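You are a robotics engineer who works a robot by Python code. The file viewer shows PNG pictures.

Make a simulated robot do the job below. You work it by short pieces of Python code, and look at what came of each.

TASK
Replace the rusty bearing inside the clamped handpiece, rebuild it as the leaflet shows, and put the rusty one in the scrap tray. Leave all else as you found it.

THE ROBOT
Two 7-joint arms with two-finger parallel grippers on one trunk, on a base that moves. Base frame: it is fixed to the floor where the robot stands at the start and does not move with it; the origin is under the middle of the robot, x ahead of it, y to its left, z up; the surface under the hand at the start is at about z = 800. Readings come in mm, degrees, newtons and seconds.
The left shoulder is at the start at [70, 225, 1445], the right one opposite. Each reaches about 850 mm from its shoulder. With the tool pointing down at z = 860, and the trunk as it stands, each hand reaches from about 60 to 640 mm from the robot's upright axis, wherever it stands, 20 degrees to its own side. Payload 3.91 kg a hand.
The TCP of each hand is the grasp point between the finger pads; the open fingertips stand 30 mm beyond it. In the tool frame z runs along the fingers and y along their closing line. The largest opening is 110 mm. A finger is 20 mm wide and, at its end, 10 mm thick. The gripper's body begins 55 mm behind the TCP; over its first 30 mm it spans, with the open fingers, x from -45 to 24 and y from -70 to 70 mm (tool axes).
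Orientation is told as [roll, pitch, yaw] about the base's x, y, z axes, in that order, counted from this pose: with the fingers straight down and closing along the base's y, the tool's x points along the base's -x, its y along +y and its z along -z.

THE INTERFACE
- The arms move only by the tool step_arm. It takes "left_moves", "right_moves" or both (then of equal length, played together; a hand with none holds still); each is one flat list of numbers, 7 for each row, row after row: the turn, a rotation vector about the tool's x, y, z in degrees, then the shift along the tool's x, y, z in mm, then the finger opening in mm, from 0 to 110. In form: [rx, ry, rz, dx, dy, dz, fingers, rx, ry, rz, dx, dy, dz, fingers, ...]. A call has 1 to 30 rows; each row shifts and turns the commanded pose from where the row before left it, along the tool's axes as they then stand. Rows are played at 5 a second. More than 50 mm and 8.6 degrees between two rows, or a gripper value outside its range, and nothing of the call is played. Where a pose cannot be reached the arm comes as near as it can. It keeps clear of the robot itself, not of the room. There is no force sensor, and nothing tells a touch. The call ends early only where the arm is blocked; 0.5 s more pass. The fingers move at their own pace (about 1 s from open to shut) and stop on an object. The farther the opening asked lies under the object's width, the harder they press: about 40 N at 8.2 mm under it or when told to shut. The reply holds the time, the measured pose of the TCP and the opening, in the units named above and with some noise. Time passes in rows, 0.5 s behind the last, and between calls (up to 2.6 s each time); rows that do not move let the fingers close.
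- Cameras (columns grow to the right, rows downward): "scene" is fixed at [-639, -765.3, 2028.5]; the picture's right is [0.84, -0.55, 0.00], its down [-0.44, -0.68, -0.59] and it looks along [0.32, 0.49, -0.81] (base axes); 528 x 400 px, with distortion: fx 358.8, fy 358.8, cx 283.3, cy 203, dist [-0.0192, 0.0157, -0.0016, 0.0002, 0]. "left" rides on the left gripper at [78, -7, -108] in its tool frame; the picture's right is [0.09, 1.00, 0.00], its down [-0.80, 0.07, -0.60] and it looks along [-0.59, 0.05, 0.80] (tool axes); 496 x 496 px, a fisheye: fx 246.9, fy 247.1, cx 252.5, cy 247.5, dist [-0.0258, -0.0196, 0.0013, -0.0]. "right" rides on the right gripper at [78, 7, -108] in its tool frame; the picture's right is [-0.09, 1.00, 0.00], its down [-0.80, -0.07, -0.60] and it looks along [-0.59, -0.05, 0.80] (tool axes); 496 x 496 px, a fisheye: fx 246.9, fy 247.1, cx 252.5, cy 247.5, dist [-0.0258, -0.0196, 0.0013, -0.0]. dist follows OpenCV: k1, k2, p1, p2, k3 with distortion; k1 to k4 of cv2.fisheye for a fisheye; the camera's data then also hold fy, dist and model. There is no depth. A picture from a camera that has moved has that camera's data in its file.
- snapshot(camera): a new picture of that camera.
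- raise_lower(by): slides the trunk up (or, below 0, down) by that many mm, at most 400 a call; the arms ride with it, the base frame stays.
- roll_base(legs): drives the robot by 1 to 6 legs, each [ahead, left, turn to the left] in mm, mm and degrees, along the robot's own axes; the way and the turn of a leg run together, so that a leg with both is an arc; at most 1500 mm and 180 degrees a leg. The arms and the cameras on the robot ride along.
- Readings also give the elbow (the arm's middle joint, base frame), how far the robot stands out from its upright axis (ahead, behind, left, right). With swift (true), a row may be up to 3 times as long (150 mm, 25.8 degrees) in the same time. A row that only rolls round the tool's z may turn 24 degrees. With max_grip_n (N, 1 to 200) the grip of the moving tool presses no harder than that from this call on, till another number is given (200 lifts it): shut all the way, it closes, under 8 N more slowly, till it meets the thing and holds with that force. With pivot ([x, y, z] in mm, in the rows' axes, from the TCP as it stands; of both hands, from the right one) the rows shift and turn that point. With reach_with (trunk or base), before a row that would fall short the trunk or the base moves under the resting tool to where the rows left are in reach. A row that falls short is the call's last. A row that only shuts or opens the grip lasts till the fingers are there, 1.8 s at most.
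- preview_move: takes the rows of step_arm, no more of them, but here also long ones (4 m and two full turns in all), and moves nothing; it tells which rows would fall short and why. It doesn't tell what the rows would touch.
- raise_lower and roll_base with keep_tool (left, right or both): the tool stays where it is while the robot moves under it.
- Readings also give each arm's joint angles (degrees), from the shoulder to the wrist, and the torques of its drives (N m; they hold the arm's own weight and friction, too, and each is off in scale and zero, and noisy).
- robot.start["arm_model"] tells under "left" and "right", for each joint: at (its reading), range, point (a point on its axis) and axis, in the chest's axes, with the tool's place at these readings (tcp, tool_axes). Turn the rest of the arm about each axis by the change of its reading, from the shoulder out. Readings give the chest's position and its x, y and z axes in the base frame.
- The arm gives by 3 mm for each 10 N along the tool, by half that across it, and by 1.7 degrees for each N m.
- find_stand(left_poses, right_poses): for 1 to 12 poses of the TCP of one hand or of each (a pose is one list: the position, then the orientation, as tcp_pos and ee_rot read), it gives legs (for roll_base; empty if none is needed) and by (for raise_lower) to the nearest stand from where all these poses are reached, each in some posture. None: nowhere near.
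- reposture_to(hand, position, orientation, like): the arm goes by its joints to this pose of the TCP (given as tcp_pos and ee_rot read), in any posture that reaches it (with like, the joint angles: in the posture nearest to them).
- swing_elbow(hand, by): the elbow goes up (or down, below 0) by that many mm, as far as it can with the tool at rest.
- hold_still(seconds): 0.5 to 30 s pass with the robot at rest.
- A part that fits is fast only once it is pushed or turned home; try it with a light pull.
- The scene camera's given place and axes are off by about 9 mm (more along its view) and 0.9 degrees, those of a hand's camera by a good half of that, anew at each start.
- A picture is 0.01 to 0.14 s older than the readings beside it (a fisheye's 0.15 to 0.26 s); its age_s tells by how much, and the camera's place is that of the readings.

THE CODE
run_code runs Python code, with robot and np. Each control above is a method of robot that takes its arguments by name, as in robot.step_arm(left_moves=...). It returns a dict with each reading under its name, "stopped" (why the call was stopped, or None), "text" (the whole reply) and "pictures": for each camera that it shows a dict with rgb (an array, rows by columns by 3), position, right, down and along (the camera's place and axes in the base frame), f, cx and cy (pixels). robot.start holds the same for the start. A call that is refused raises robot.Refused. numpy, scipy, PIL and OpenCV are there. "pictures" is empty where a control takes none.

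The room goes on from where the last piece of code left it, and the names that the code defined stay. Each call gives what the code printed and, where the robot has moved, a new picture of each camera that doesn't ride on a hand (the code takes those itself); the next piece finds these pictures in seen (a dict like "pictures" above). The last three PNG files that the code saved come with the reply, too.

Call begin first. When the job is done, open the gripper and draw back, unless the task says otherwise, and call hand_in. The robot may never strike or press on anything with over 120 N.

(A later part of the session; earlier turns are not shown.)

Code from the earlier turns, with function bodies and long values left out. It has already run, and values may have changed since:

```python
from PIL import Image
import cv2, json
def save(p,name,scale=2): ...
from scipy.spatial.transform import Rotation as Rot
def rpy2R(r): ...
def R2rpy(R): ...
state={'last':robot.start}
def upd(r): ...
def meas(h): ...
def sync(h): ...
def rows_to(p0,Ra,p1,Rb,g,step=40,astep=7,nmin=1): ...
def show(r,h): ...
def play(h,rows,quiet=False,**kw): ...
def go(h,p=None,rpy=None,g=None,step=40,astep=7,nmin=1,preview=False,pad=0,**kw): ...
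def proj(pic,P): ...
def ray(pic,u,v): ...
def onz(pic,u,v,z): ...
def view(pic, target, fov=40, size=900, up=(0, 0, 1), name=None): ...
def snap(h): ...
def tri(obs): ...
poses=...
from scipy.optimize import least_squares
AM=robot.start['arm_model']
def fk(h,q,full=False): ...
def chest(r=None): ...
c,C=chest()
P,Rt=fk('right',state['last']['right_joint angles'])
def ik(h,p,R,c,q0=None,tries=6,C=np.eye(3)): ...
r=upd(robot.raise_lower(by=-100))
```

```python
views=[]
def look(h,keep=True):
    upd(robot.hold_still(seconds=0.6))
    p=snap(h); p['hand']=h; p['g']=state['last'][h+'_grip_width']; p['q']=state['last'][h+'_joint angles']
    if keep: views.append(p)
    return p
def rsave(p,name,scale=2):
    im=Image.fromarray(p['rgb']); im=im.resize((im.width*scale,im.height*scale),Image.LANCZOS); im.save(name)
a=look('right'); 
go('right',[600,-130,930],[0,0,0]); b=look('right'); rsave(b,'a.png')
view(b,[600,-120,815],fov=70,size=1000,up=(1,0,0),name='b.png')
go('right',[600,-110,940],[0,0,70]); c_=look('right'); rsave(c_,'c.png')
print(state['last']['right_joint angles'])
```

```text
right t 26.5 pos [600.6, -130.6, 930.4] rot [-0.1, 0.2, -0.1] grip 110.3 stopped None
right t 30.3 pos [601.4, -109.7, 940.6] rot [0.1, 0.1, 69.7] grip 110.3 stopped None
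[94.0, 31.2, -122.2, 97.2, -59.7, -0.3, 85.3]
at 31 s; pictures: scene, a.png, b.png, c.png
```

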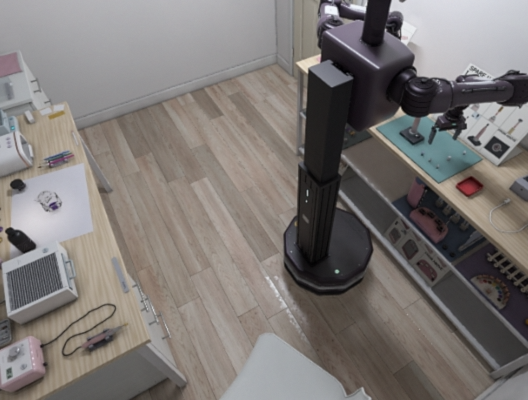

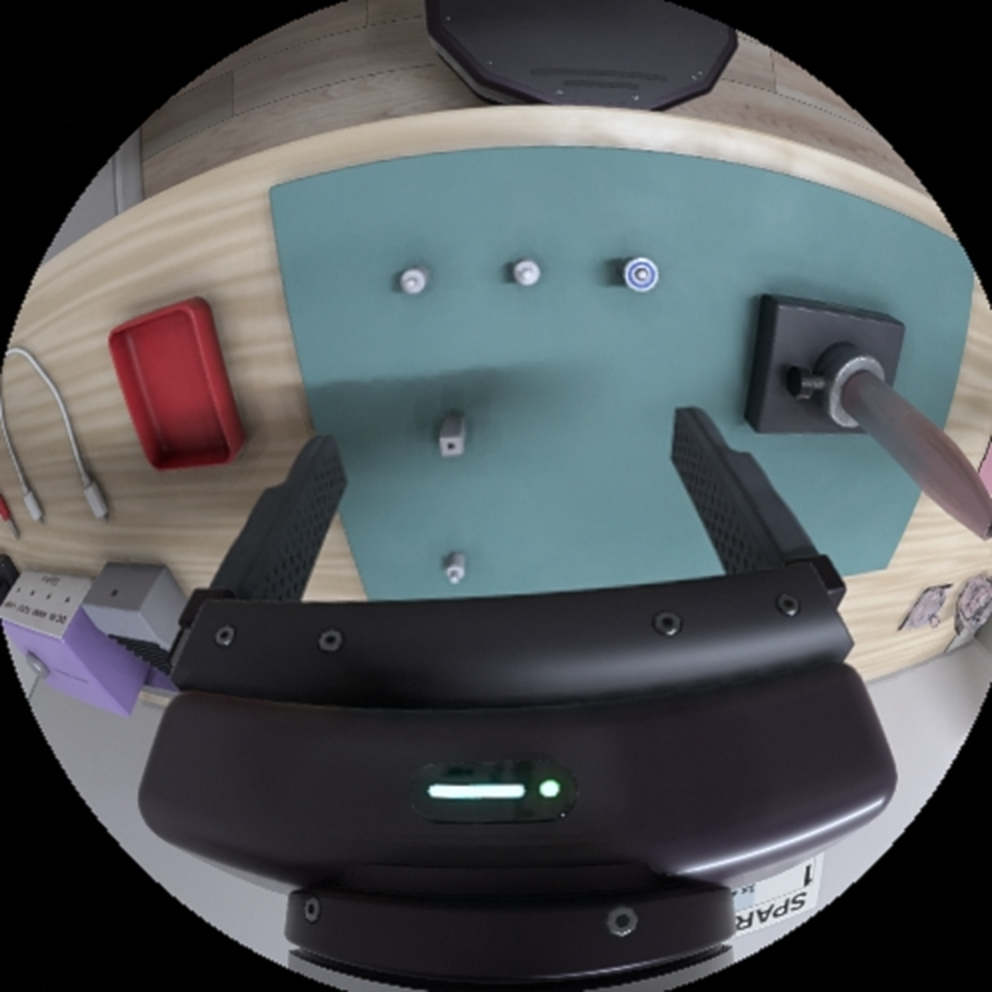

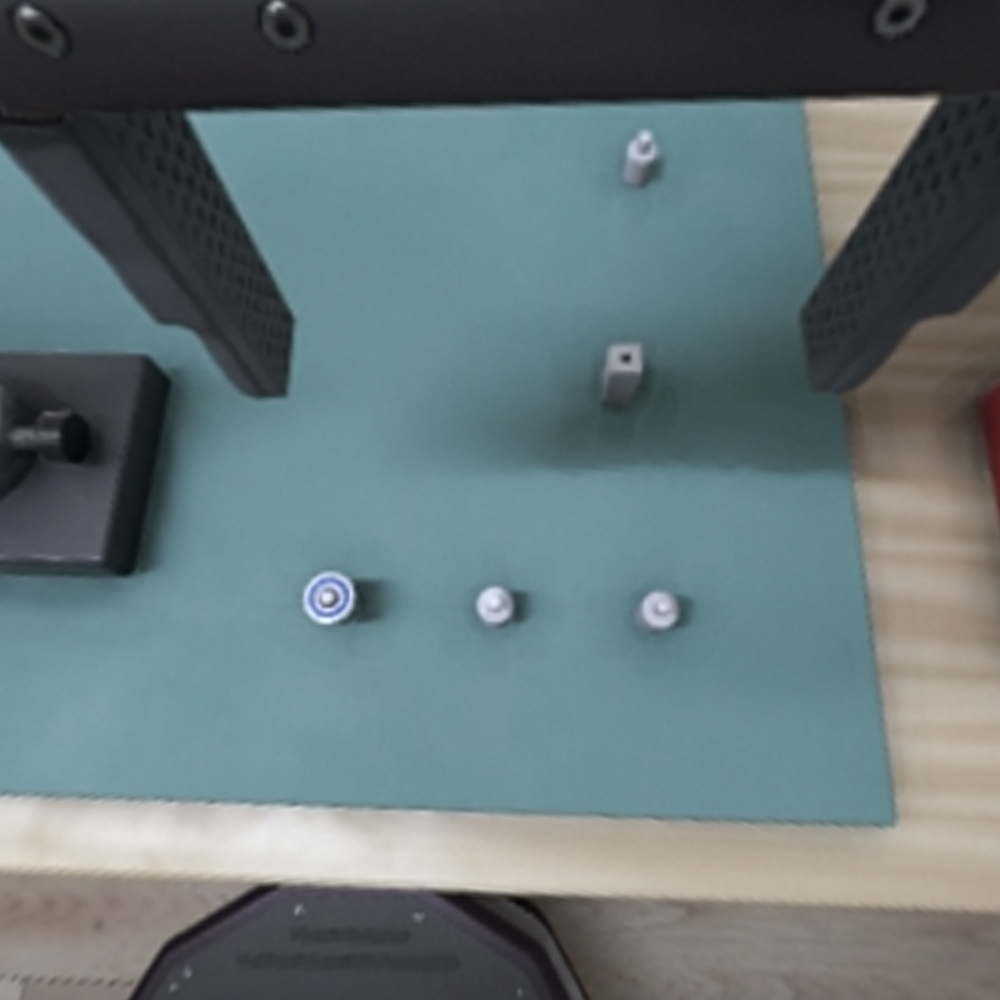

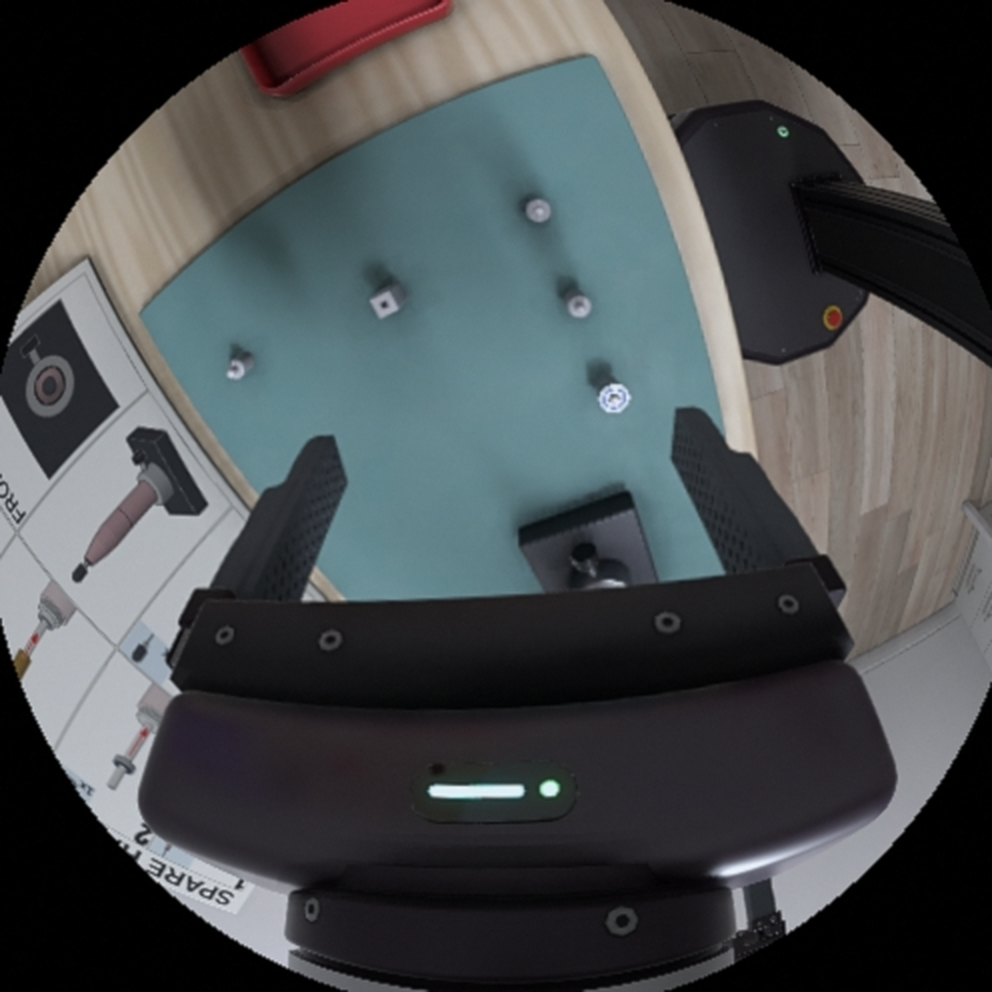

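```python
plist=[([640,-130,900],[0,0,110]),([640,-110,900],[0,0,45]),([590,-100,880],[0,0,45]),([610,-110,900],[25,0,80]),([600,-80,930],[40,0,90]),
([640,-160,900],[0,-25,10]),([680,-170,930],[0,-35,0]),([560,-150,900],[0,10,20]),([660,-230,900],[0,0,30]),([640,-150,1000],[10,-10,45])]
for p,o in plist:
    r=go('right',p,o)
    if r['stopped']: break
    look('right'); print(state['last']['right_joint angles'])
def mosaic(ims,cols,name,scale=1):
    ims=[cv2.resize(i,None,fx=scale,fy=scale,interpolation=cv2.INTER_CUBIC) for i in ims]
    while len(ims)%cols: ims.append(np.zeros_like(ims[0]))
    Image.fromarray(np.vstack([np.hstack(ims[i:i+cols]) for i in range(0,len(ims),cols)])).save(name)
mosaic([v['rgb'] for v in views[3:]],4,'a.png')
```

```text
right t 32.7 pos [641.9, -129.4, 900.1] rot [0.2, 0.1, 109.9] grip 110.3 stopped None
[93.2, 26.2, -129.4, 85.4, -52.4, 5.7, 40.2]
right t 35.7 pos [642.2, -109.3, 901.3] rot [0.0, 0.3, 44.8] grip 110.3 stopped None
[82.9, 28.5, -111.8, 82.2, -64.4, -3.0, 99.4]
right t 37.1 pos [591.4, -100.5, 881.4] rot [-0.1, 0.3, 44.9] grip 110.3 stopped None
[79.4, 30.8, -112.8, 90.5, -62.0, -9.4, 104.4]
right t 39.6 pos [612.0, -108.7, 899.9] rot [25.0, 0.0, 79.8] grip 110.3 stopped None
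[83.3, 16.9, -121.5, 61.7, -71.3, 30.2, 54.8]
right t 41.9 pos [602.4, -80.3, 927.1] rot [38.5, 0.2, 89.0] grip 110.3 stopped None
[82.3, -5.3, -144.1, 38.7, -82.1, 62.4, 33.8]
right t 46.5 pos [642.5, -163.3, 898.4] rot [-0.6, -26.7, 9.0] grip 110.3 stopped None
[69.5, 52.9, -104.8, 102.8, -36.5, -33.7, 116.6]
right t 48.2 pos [679.4, -174.0, 928.5] rot [-0.1, -36.5, -1.3] grip 110.3 stopped None
[70.3, 53.6, -103.9, 103.5, -30.7, -42.4, 121.2]
right t 50.9 pos [560.1, -152.3, 896.1] rot [-0.9, 8.4, 18.7] grip 110.3 stopped None
[73.5, 38.3, -102.4, 92.0, -75.2, -9.7, 125.4]
right t 52.8 pos [661.8, -234.5, 897.8] rot [-0.9, -1.2, 28.8] grip 110.3 stopped None
[76.8, 43.7, -104.0, 78.1, -64.0, -5.8, 95.7]
right t 55.1 pos [637.7, -151.6, 998.3] rot [8.6, -11.1, 44.0] grip 110.3 stopped None
[85.5, 50.1, -99.6, 96.4, -66.0, 3.7, 91.2]
at 56 s; pictures: scene, a.png
```

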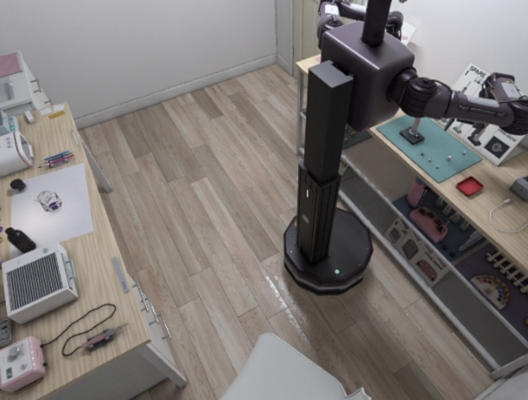

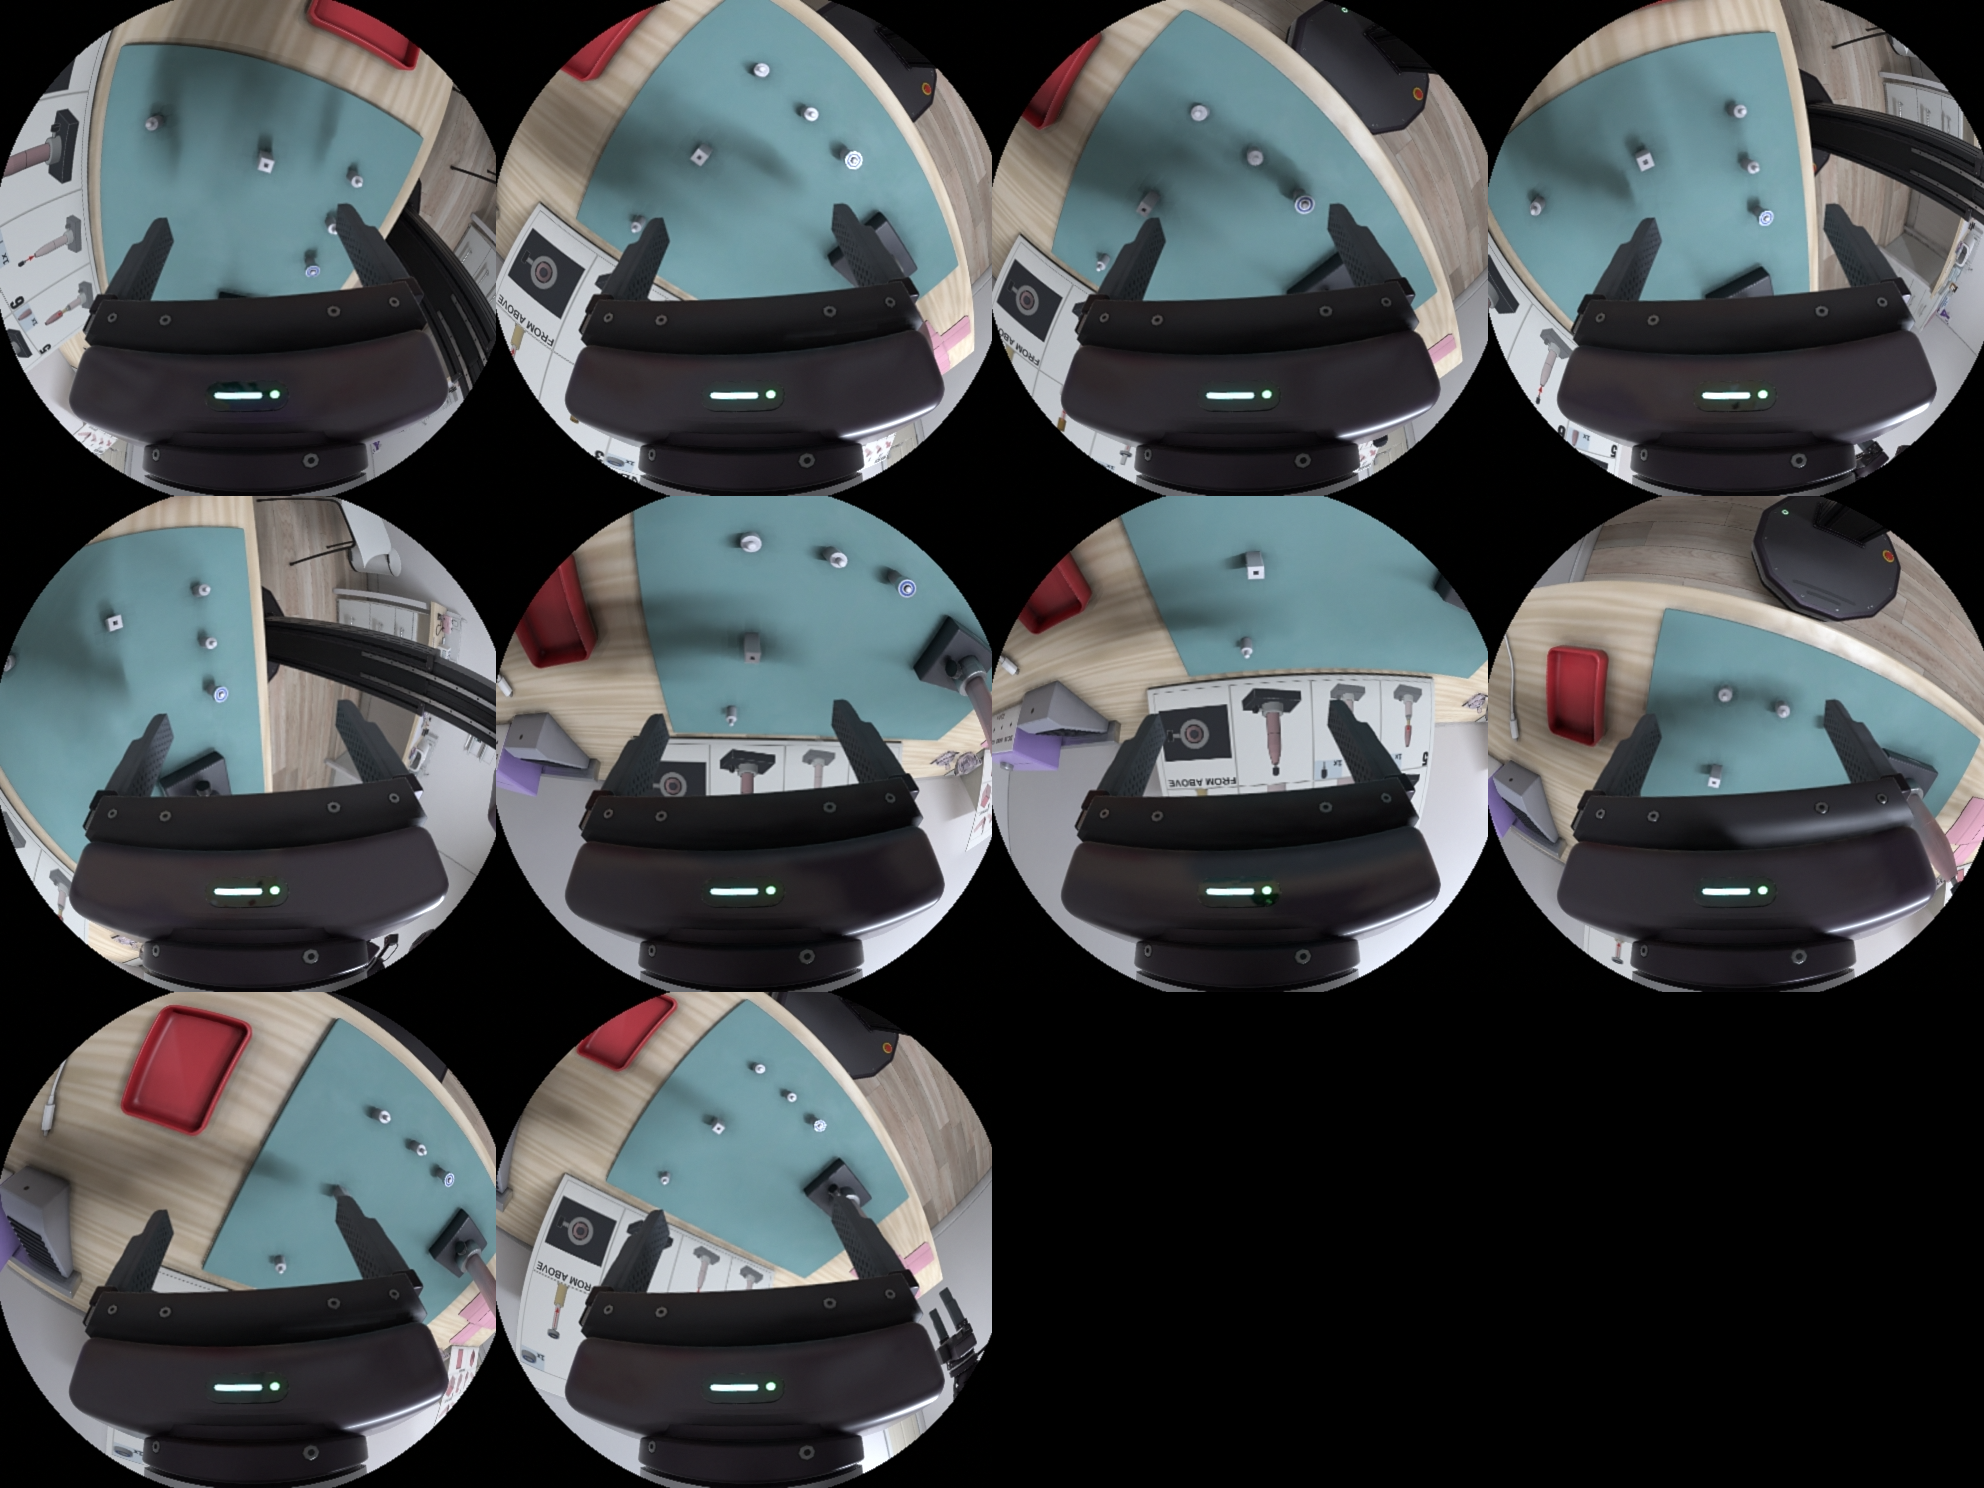

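```python
def ortho(pic,c,half=15,res=0.15,ax=((0,-1,0),(-1,0,0))):
    n=int(2*half/res); s=(np.arange(n)-(n-1)/2)*res
    U,V=np.meshgrid(s,s); P=np.array(c,float)+U[...,None]*np.array(ax[0])+V[...,None]*np.array(ax[1])
    uv=proj(pic,P.reshape(-1,3)).reshape(n,n,2).astype(np.float32)
    return cv2.remap(pic['rgb'],uv[...,0],uv[...,1],cv2.INTER_CUBIC)
b=views[1];c_=views[2]
LM={}
for n,(o1,o2) in dict(hole=((451,446),(384,304)),brg=((641,274),(614,398)),pA=((411,283),(538,210)),pB=((526,272),(579,307)),pC=((455,577),(232,374)),matA=((270,188),(592,55))).items():
    LM[n],e=tri([(b,(o1[0]-.5)/2,(o1[1]-.5)/2),(c_,(o2[0]-.5)/2,(o2[1]-.5)/2)]); print(n,LM[n],e)
LM['matC']=onz(c_,139/2,316/2,LM['matA'][2]); print(LM['matC'])
ims=[]
for n in ['hole','brg','pA','pB','pC','matA','matC']:
    for v in views: ims.append(ortho(v,LM[n],18,0.24))
mosaic(ims,len(views),'a.png')
```

```text
hole [ 633.8 -158.8  848.2] [0.3, 0.3]
brg [562.2 -71.7 839.8] [0.1, 0.1]
pA [ 559.5 -166.1  839.4] [0.1, 0.1]
pB [ 560.8 -118.8  836.3] [0.3, 0.3]
pC [ 719.5 -170.   846.4] [0.1, 0.1]
matA [ 502.4 -229.2  821.3] [0.7, 0.7]
[ 773.66090904 -235.15484906  821.3       ]
at 56 s; pictures: a.png
```

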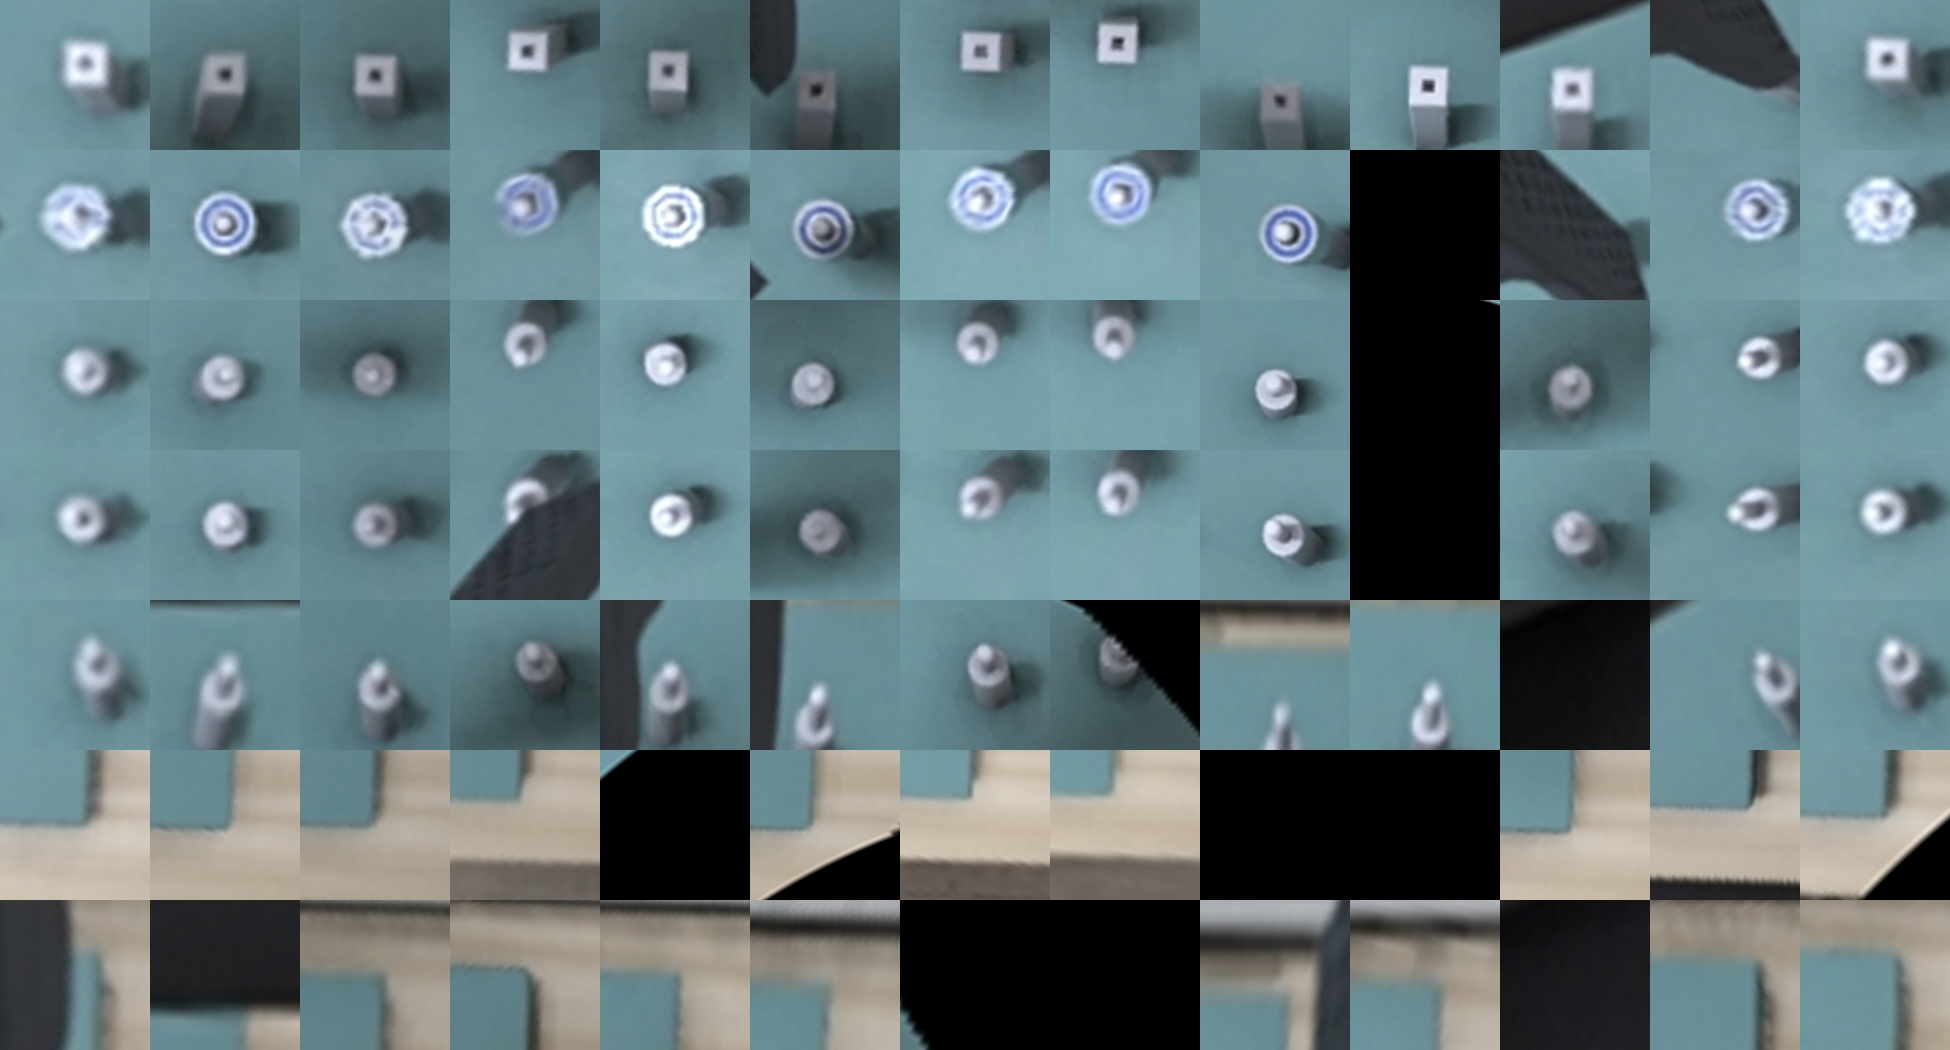

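```python
pick={'hole':{0:(85,63),1:(225,75),2:(375,75),3:(528,51),4:(668,71),5:(817,90),6:(981,51),7:(1118,44),8:(1280,101),9:(1428,86),10:(1572,89),12:(1887,59)},
'brg':{0:(76,217),1:(225,224),2:(375,225),3:(527,203),4:(674,215),5:(823,229),6:(982,199),7:(1120,194),8:(1289,233),11:(1757,209),12:(1881,210)},
'pA':{0:(85,371),1:(222,378),2:(374,374),3:(526,343),4:(665,363),5:(813,385),6:(978,342),7:(1114,337),8:(1276,390),10:(1570,388),11:(1760,357),12:(1886,361)},
'pB':{0:(82,519),1:(225,525),2:(375,525),4:(671,514),5:(820,530),6:(982,497),7:(1119,492),8:(1283,536),10:(1574,534),11:(1757,509),12:(1884,512)},
'matA':{0:(87,824),1:(231,828),2:(375,825),3:(520,799),5:(812,828),6:(972,797),7:(1113,795),10:(1571,831),11:(1751,808),12:(1886,816)},
'matC':{2:(383,975),3:(529,968),4:(678,972),5:(829,987),8:(1288,995),9:(1439,984),11:(1758,963),12:(1898,953)}}
obs=[]
for n,d in pick.items():
    for i,(u,v) in d.items():
        du=(u%150-74.5)*.24; dv=(v%150-74.5)*.24
        obs.append((n,i,proj(views[i],LM[n]+np.array([-dv,-du,0]))[0]))
def corr(p,x):
    # x: rotvec(deg) & shift (mm) in the nominal camera's axes
    M=np.stack([p['right'],p['down'],p['along']],1); U,_,Vt=np.linalg.svd(M); M=U@Vt
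    M2=M@Rot.from_rotvec(x[:3],degrees=True).as_matrix()
    q=dict(p); q['position']=p['position']+M@x[3:6]; q['right'],q['down'],q['along']=M2.T
    if len(x)>6: q['f']=p['f']*(1+x[6]/100); q['fy']=p['fy']*(1+x[6]/100); q['cx']=p['cx']+x[7]; q['cy']=p['cy']+x[8]
    return q
def BA(obs,views,LM,nx=6,x0=None):
    names=sorted({o[0] for o in obs})
    def f(z):
        cv=[corr(v,z[:nx]) for v in views]; P=dict(zip(names,z[nx:].reshape(-1,3)))
        return np.concatenate([proj(cv[i],P[n])[0]-uv for n,i,uv in obs])
    z0=np.r_[np.zeros(nx) if x0 is None else x0,np.concatenate([LM[n] for n in names])]
    s=least_squares(f,z0,loss='soft_l1',f_scale=.5)
    sd=np.sqrt(np.diag(np.linalg.inv(s.jac.T@s.jac)))*np.std(s.fun)
    print('rms px',np.std(s.fun).round(3),'x',s.x[:nx].round(2),'sd',sd[:nx].round(2))
    out=dict(zip(names,s.x[nx:].reshape(-1,3)))
    for n,e in zip(names,sd[nx:].reshape(-1,3)): print(n,out[n].round(2),e.round(2))
    res=s.fun.reshape(-1,2)
    for i in range(len(views)):
        k=[j for j,o in enumerate(obs) if o[1]==i]
        if k: print(i,res[k].mean(0).round(2),res[k].std(0).round(2),end=' | ')
    print()
    return s.x[:nx],out
XR,LM2=BA(obs,views,LM)
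XR9,LM9=BA(obs,views,LM,9)
```

```text
rms px 0.559 x [ 0.43  0.64 -0.06 -1.95 -2.52  0.45] sd [0.1  0.11 0.11 0.44 0.57 0.33]
brg [560.76 -67.79 826.51] [0.37 0.48 0.79]
hole [ 637.88 -159.23  831.71] [0.34 0.3  0.63]
matA [ 497.69 -235.01  806.07] [0.38 0.46 0.84]
matC [ 783.76 -241.39  807.  ] [1.29 0.64 1.35]
pA [ 558.22 -166.86  820.84] [0.27 0.32 0.68]
pB [ 559.42 -117.29  821.35] [0.31 0.37 0.79]
0 [-0.1  0. ] [0.11 0.14] | 1 [ 1.18 -0.31] [0.36 0.18] | 2 [-0.59  1.25] [0.23 0.25] | 3 [ 0.55 -0.49] [0.21 0.28] | 4 [-0.27  0.24] [0.28 0.22] | 5 [-0.05  0.17] [0.07 0.32] | 6 [0.51 0.17] [0.16 0.14] | 7 [0.   0.01] [0.2  0.09] | 8 [-0.54 -0.25] [0.32 0.08] | 9 [ 0.35 -0.55] [0.05 0.18] | 10 [-1.21 -0.12] [0.12 0.07] | 11 [0.01 0.26] [0.42 0.29] | 12 [ 0.24 -0.21] [0.25 0.18] | 
rms px 0.557 x [ 0.56  0.56 -0.08 -1.92 -3.04  1.54 -0.54 -0.3  -1.12] sd [0.3  0.38 0.12 0.47 0.74 1.09 0.5  1.64 1.45]
brg [560.77 -67.82 826.55] [0.37 0.49 0.83]
hole [ 637.9  -159.25  831.72] [0.35 0.3  0.66]
matA [ 497.67 -235.03  806.17] [0.42 0.49 0.84]
matC [ 783.89 -241.67  807.38] [1.2  0.66 1.25]
pA [ 558.25 -166.85  820.83] [0.28 0.32 0.7 ]
pB [ 559.45 -117.32  821.39] [0.32 0.37 0.83]
0 [-0.12 -0.03] [0.12 0.13] | 1 [ 1.24 -0.29] [0.4  0.19] | 2 [-0.56  1.23] [0.19 0.27] | 3 [ 0.49 -0.55] [0.28 0.34] | 4 [-0.26  0.22] [0.3  0.24] | 5 [-0.03  0.15] [0.13 0.26] | 6 [0.51 0.18] [0.14 0.14] | 7 [0.03 0.01] [0.22 0.09] | 8 [-0.49 -0.27] [0.27 0.14] | 9 [ 0.32 -0.46] [0.09 0.02] | 10 [-1.19 -0.1 ] [0.13 0.11] | 11 [-0.14  0.26] [0.47 0.27] | 12 [ 0.25 -0.17] [0.19 0.15] |
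at 56 s; pictures: none, as the robot has not moved
```

```python
def move(h,p=None,rpy=None,g=None,fix=0,tol=0.25,**kw):
    # move relative to the measured pose, then correct from the readings
    r0=state['last']; pm,Rm=meas(h)
    tp=pm if p is None else np.array(p,float); tR=Rm if rpy is None else (rpy if np.shape(rpy)==(3,3) else rpy2R(rpy))
    sync(h); r=go(h,tp,tR,g,quiet=True,**kw)
    for i in range(fix):
        if r['stopped']: break
        r=upd(robot.hold_still(seconds=0.5)); pm,Rm=meas(h)
        if np.linalg.norm(pm-tp)<tol and Rot.from_matrix(Rm.T@tR).magnitude()<np.radians(.2): break
        sync(h); r=go(h,tp,tR,g,quiet=True)
    show(r,h); return r
move('right',[620,-190,1000],[0,0,60])
hp=np.array([621,59.])
def lpose(yaw,pitch,dist,zc,c=None):
    c=hp if c is None else np.array(c)
    Rm=rpy2R([0,pitch,yaw]); d=np.array([np.cos(np.radians(yaw)),np.sin(np.radians(yaw))])
    cam=np.r_[c-d*dist,zc]
    return cam-Rm@np.array([78,-7,-108]),Rm
P,Rm=lpose(-70,-42,240,990); print(P)
sync('left'); go('left',P,Rm,preview=True)
```

```text
right t 56.8 pos [621.5, -191.6, 1001.2] rot [0.0, 0.3, 60.0] grip 110.3 stopped None
[590.03477668 164.54288266 961.93254614]
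every row is in reach
at 57 s; pictures: scene
```

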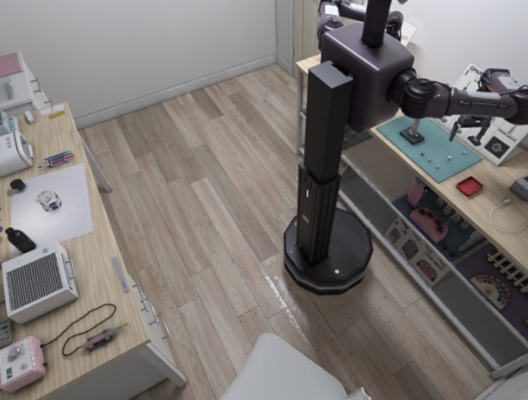

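```python
move('left',P,Rm); print(state['last']['left_joint angles'],state['last']['left_elbow'])
lv=[look('left',False)]
rsave(lv[0],'a.png'); view(lv[0],[621,59,905],fov=50,size=1100,name='b.png');
```

```text
left t 59.2 pos [590.2, 162.9, 962.4] rot [0.0, -42.1, -69.9] grip 110.1 stopped None
[66.7, 62.5, -99.7, 109.6, -27.1, 1.6, 57.2] [352.9, 520.6, 1284.7]
at 60 s; pictures: scene, a.png, b.png
```

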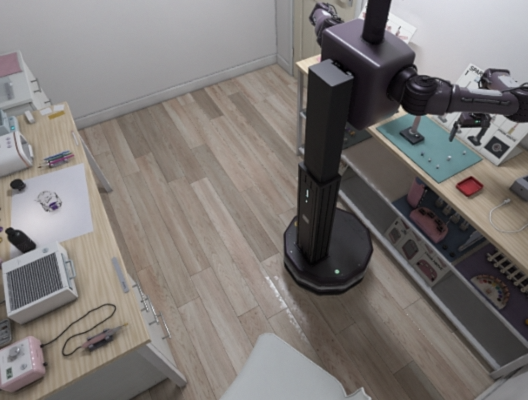

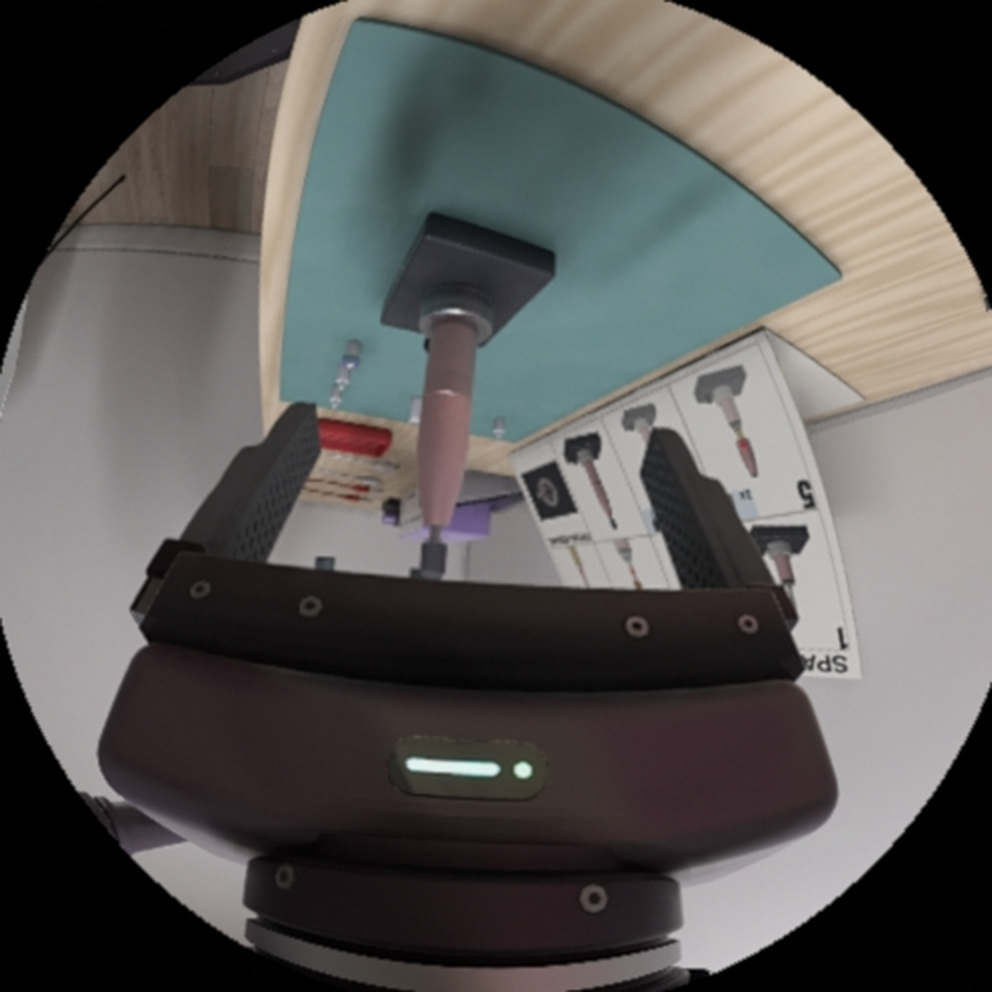

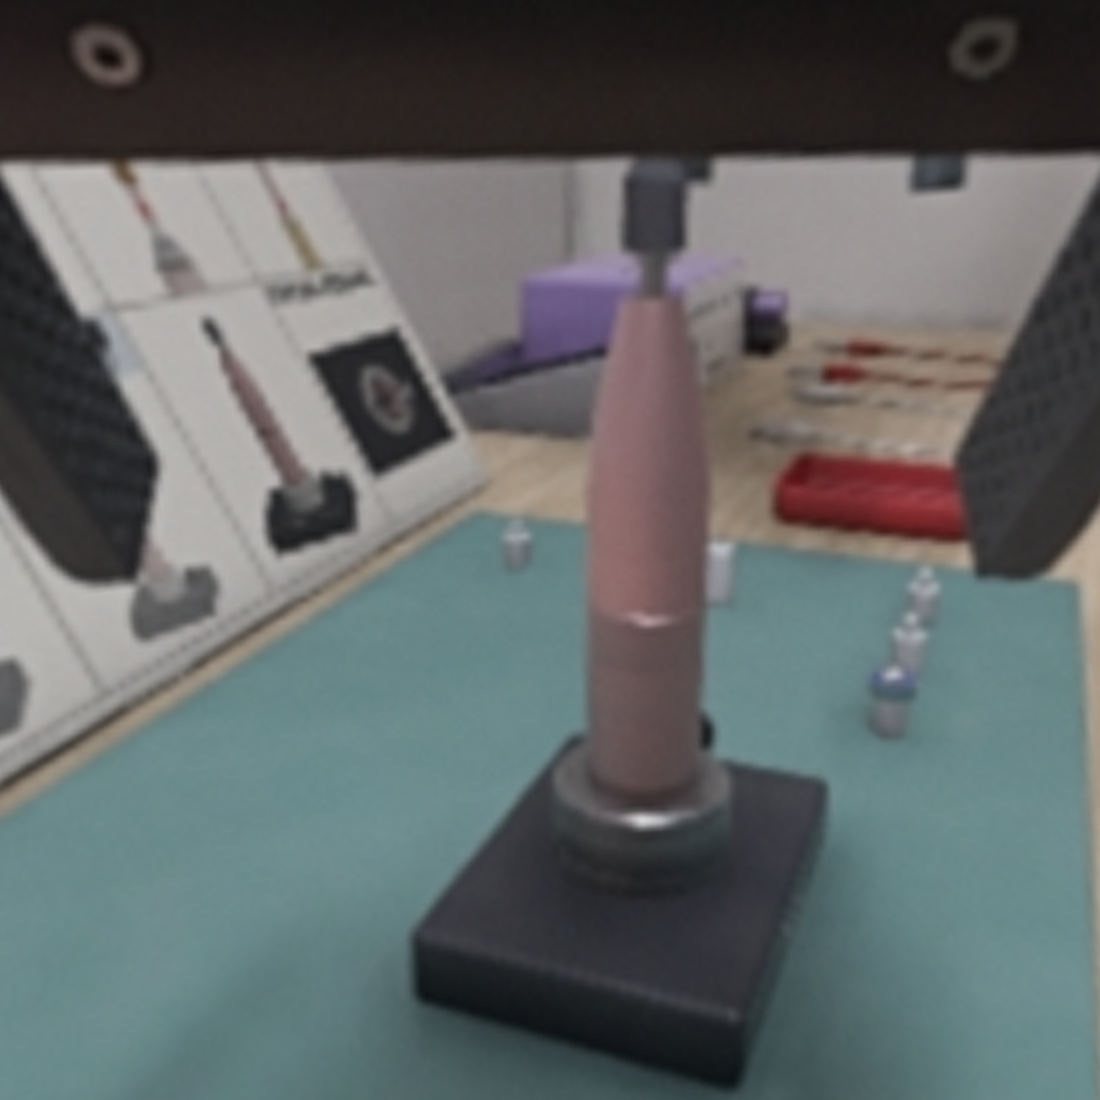

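```python
move('right',[620,-260,1040],[0,0,60])
for yaw,pit,dist,zc in [(-90,-55,230,980),(-45,-55,220,960),(-15,-55,220,980),(-30,-25,200,1100),(-80,-15,160,1140)]:
    P,Rm=lpose(yaw,pit,dist,zc); print(P.round())
    r=move('left',P,Rm)
    if r['stopped']: break
    lv.append(look('left',False)); print(state['last']['left_joint angles'])
mosaic([v['rgb'] for v in lv],3,'a.png',1.3)
```

```text
right t 60.7 pos [621.1, -259.9, 1039.6] rot [0.2, -0.2, 60.0] grip 110.3 stopped None
[628. 156. 982.]
left t 62.8 pos [628.3, 154.0, 981.1] rot [0.7, -55.0, -90.5] grip 110.1 stopped None
[71.0, 54.1, -101.0, 91.0, -29.2, 32.5, 41.9]
[565. 125. 962.]
left t 65.2 pos [564.7, 126.6, 962.4] rot [0.0, -54.5, -45.1] grip 110.1 stopped None
[49.3, 63.9, -99.7, 120.8, 6.4, -21.3, 58.4]
[539.  88. 982.]
left t 68.0 pos [538.7, 88.8, 982.5] rot [-0.2, -55.2, -15.0] grip 110.1 stopped None
[38.1, 41.5, -106.1, 123.6, 62.0, -57.2, 30.6]
[ 552.  107. 1035.]
left t 71.5 pos [550.7, 106.8, 1036.2] rot [0.2, -25.0, -30.0] grip 110.1 stopped None
[56.6, 40.2, -68.3, 124.2, -83.5, -39.8, 131.2]
[ 618.  116. 1056.]
left t 74.1 pos [618.6, 115.3, 1055.4] rot [0.1, -15.2, -79.8] grip 110.1 stopped None
[86.8, 37.6, -92.1, 102.2, -71.9, 0.5, 74.3]
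at 75 s; pictures: scene, a.png
```

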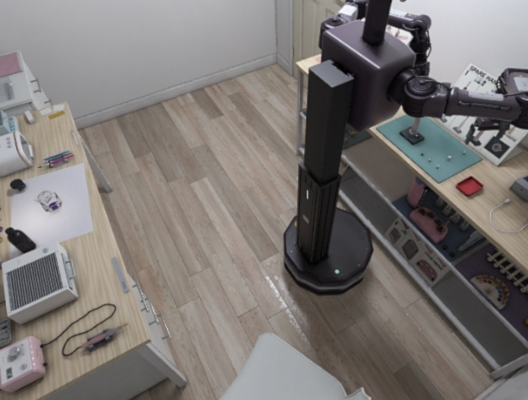

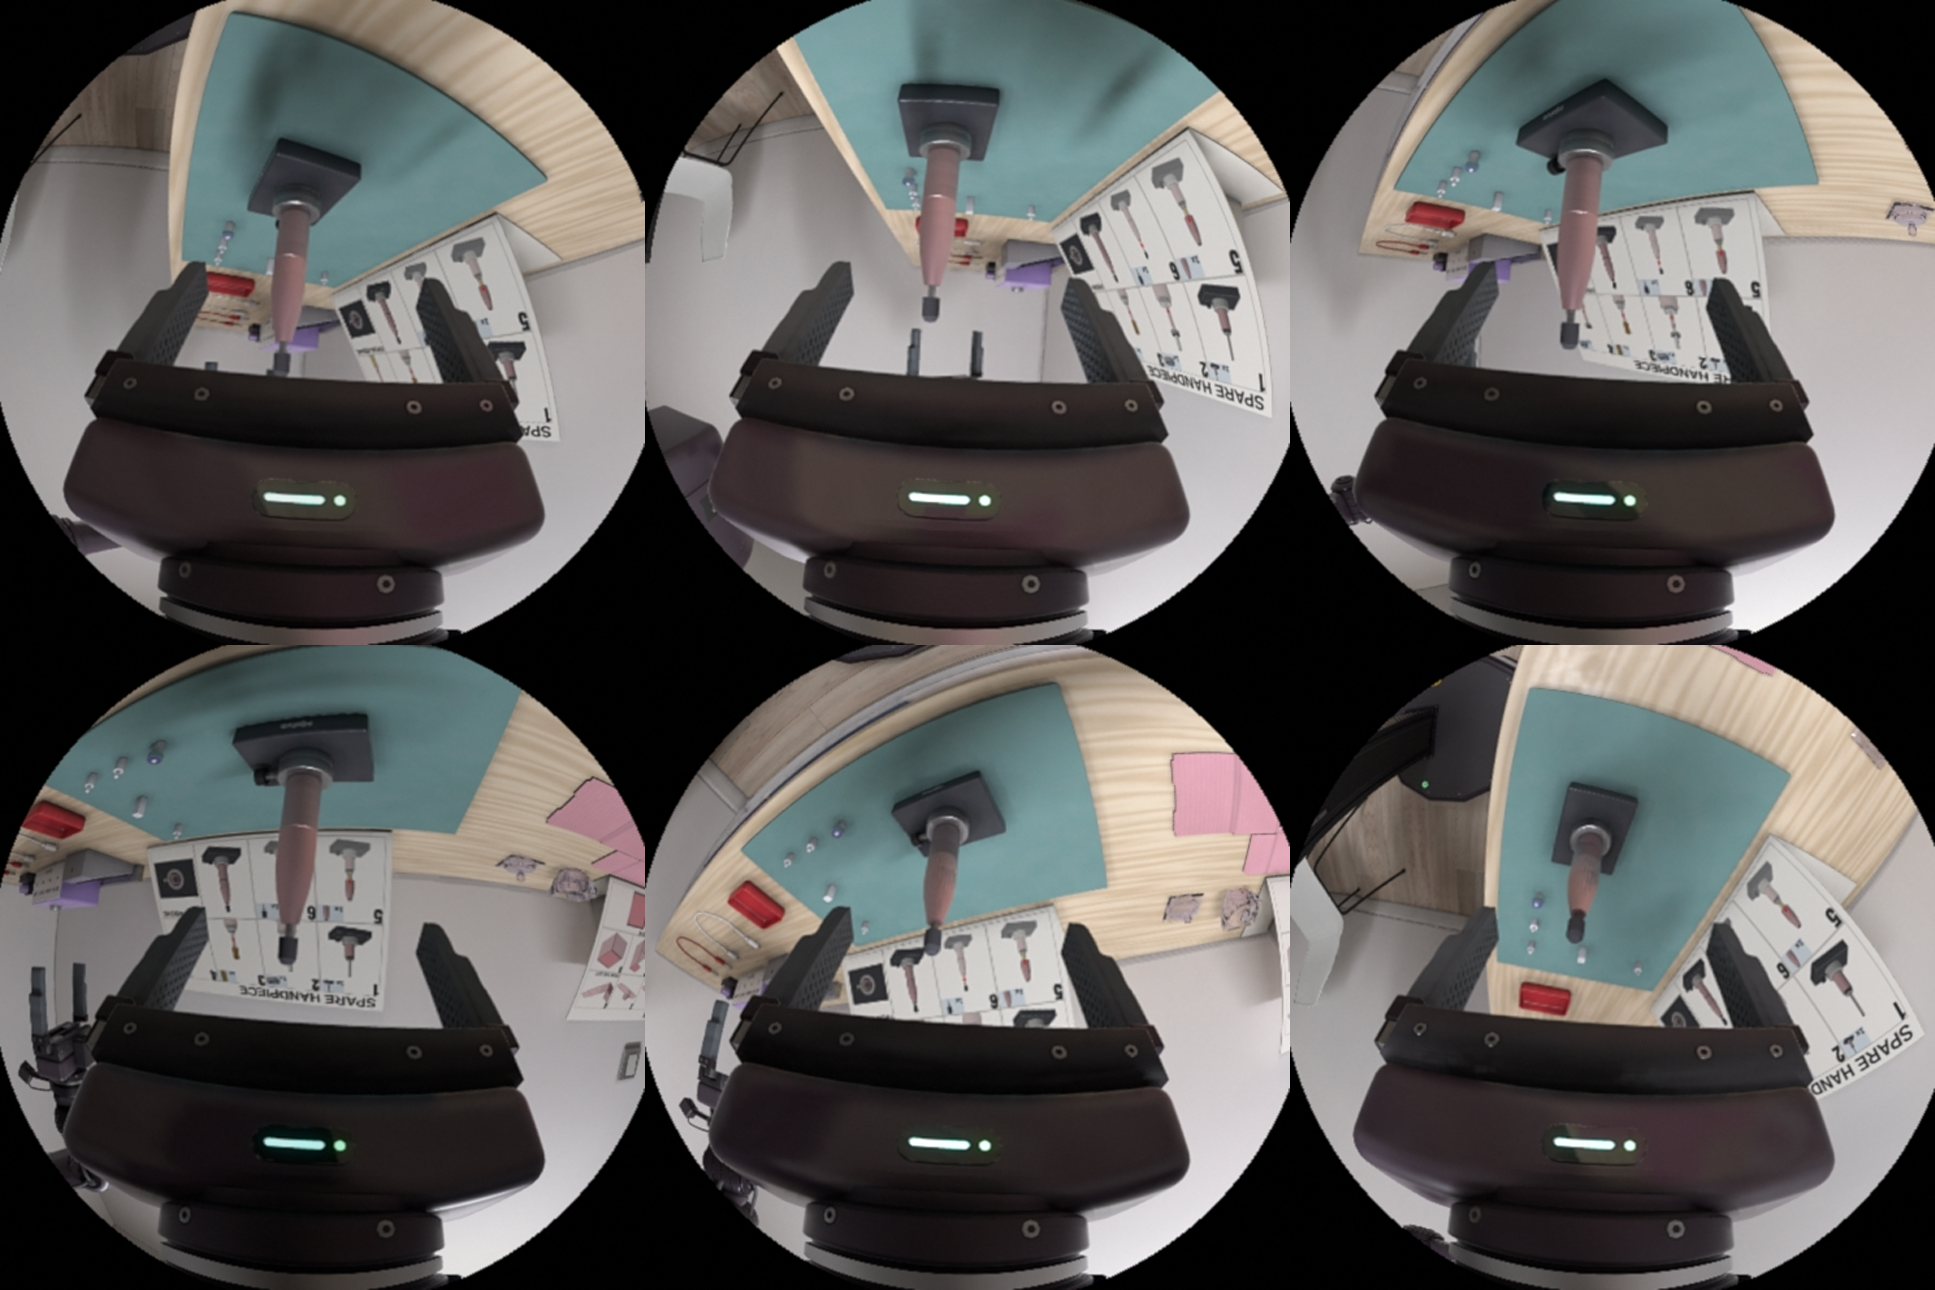

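```python
LM=dict(LM2)
LM['matB']=onz(lv[5],(1531-1290)/1.3,(688-645)/1.3,806); LM['matD']=onz(lv[5],(1790-1290)/1.3,(774-645)/1.3,806)
LM['bit'],e=tri([(lv[1],(931-645)/1.3,309/1.3),(lv[3],288/1.3,(950-645)/1.3),(lv[2],(1570-1290)/1.3,335/1.3)])
print(LM['matB'],LM['matD'],LM['bit'],e)
def crop(p,uv,half=12,sc=8):
    M=np.array([[1/sc,0,uv[0]-(half*sc-.5)/sc],[0,1/sc,uv[1]-(half*sc-.5)/sc]])
    return cv2.warpAffine(p['rgb'],M,(2*half*sc,2*half*sc),flags=cv2.INTER_CUBIC|cv2.WARP_INVERSE_MAP)
namesL=['matA','matB','matC','matD','hole','brg','bit']
ims=[]
for v in lv:
    for n in namesL: ims.append(crop(v,proj(v,LM[n])[0],15,6))
mosaic(ims,7,'a.png')
```

```text
[502.92593764 199.24888038 806.        ] [786.75356514 192.05648487 806.        ] [603.2  47.5 976.9] [1.1, 0.9, 1.8]
at 75 s; pictures: a.png
```

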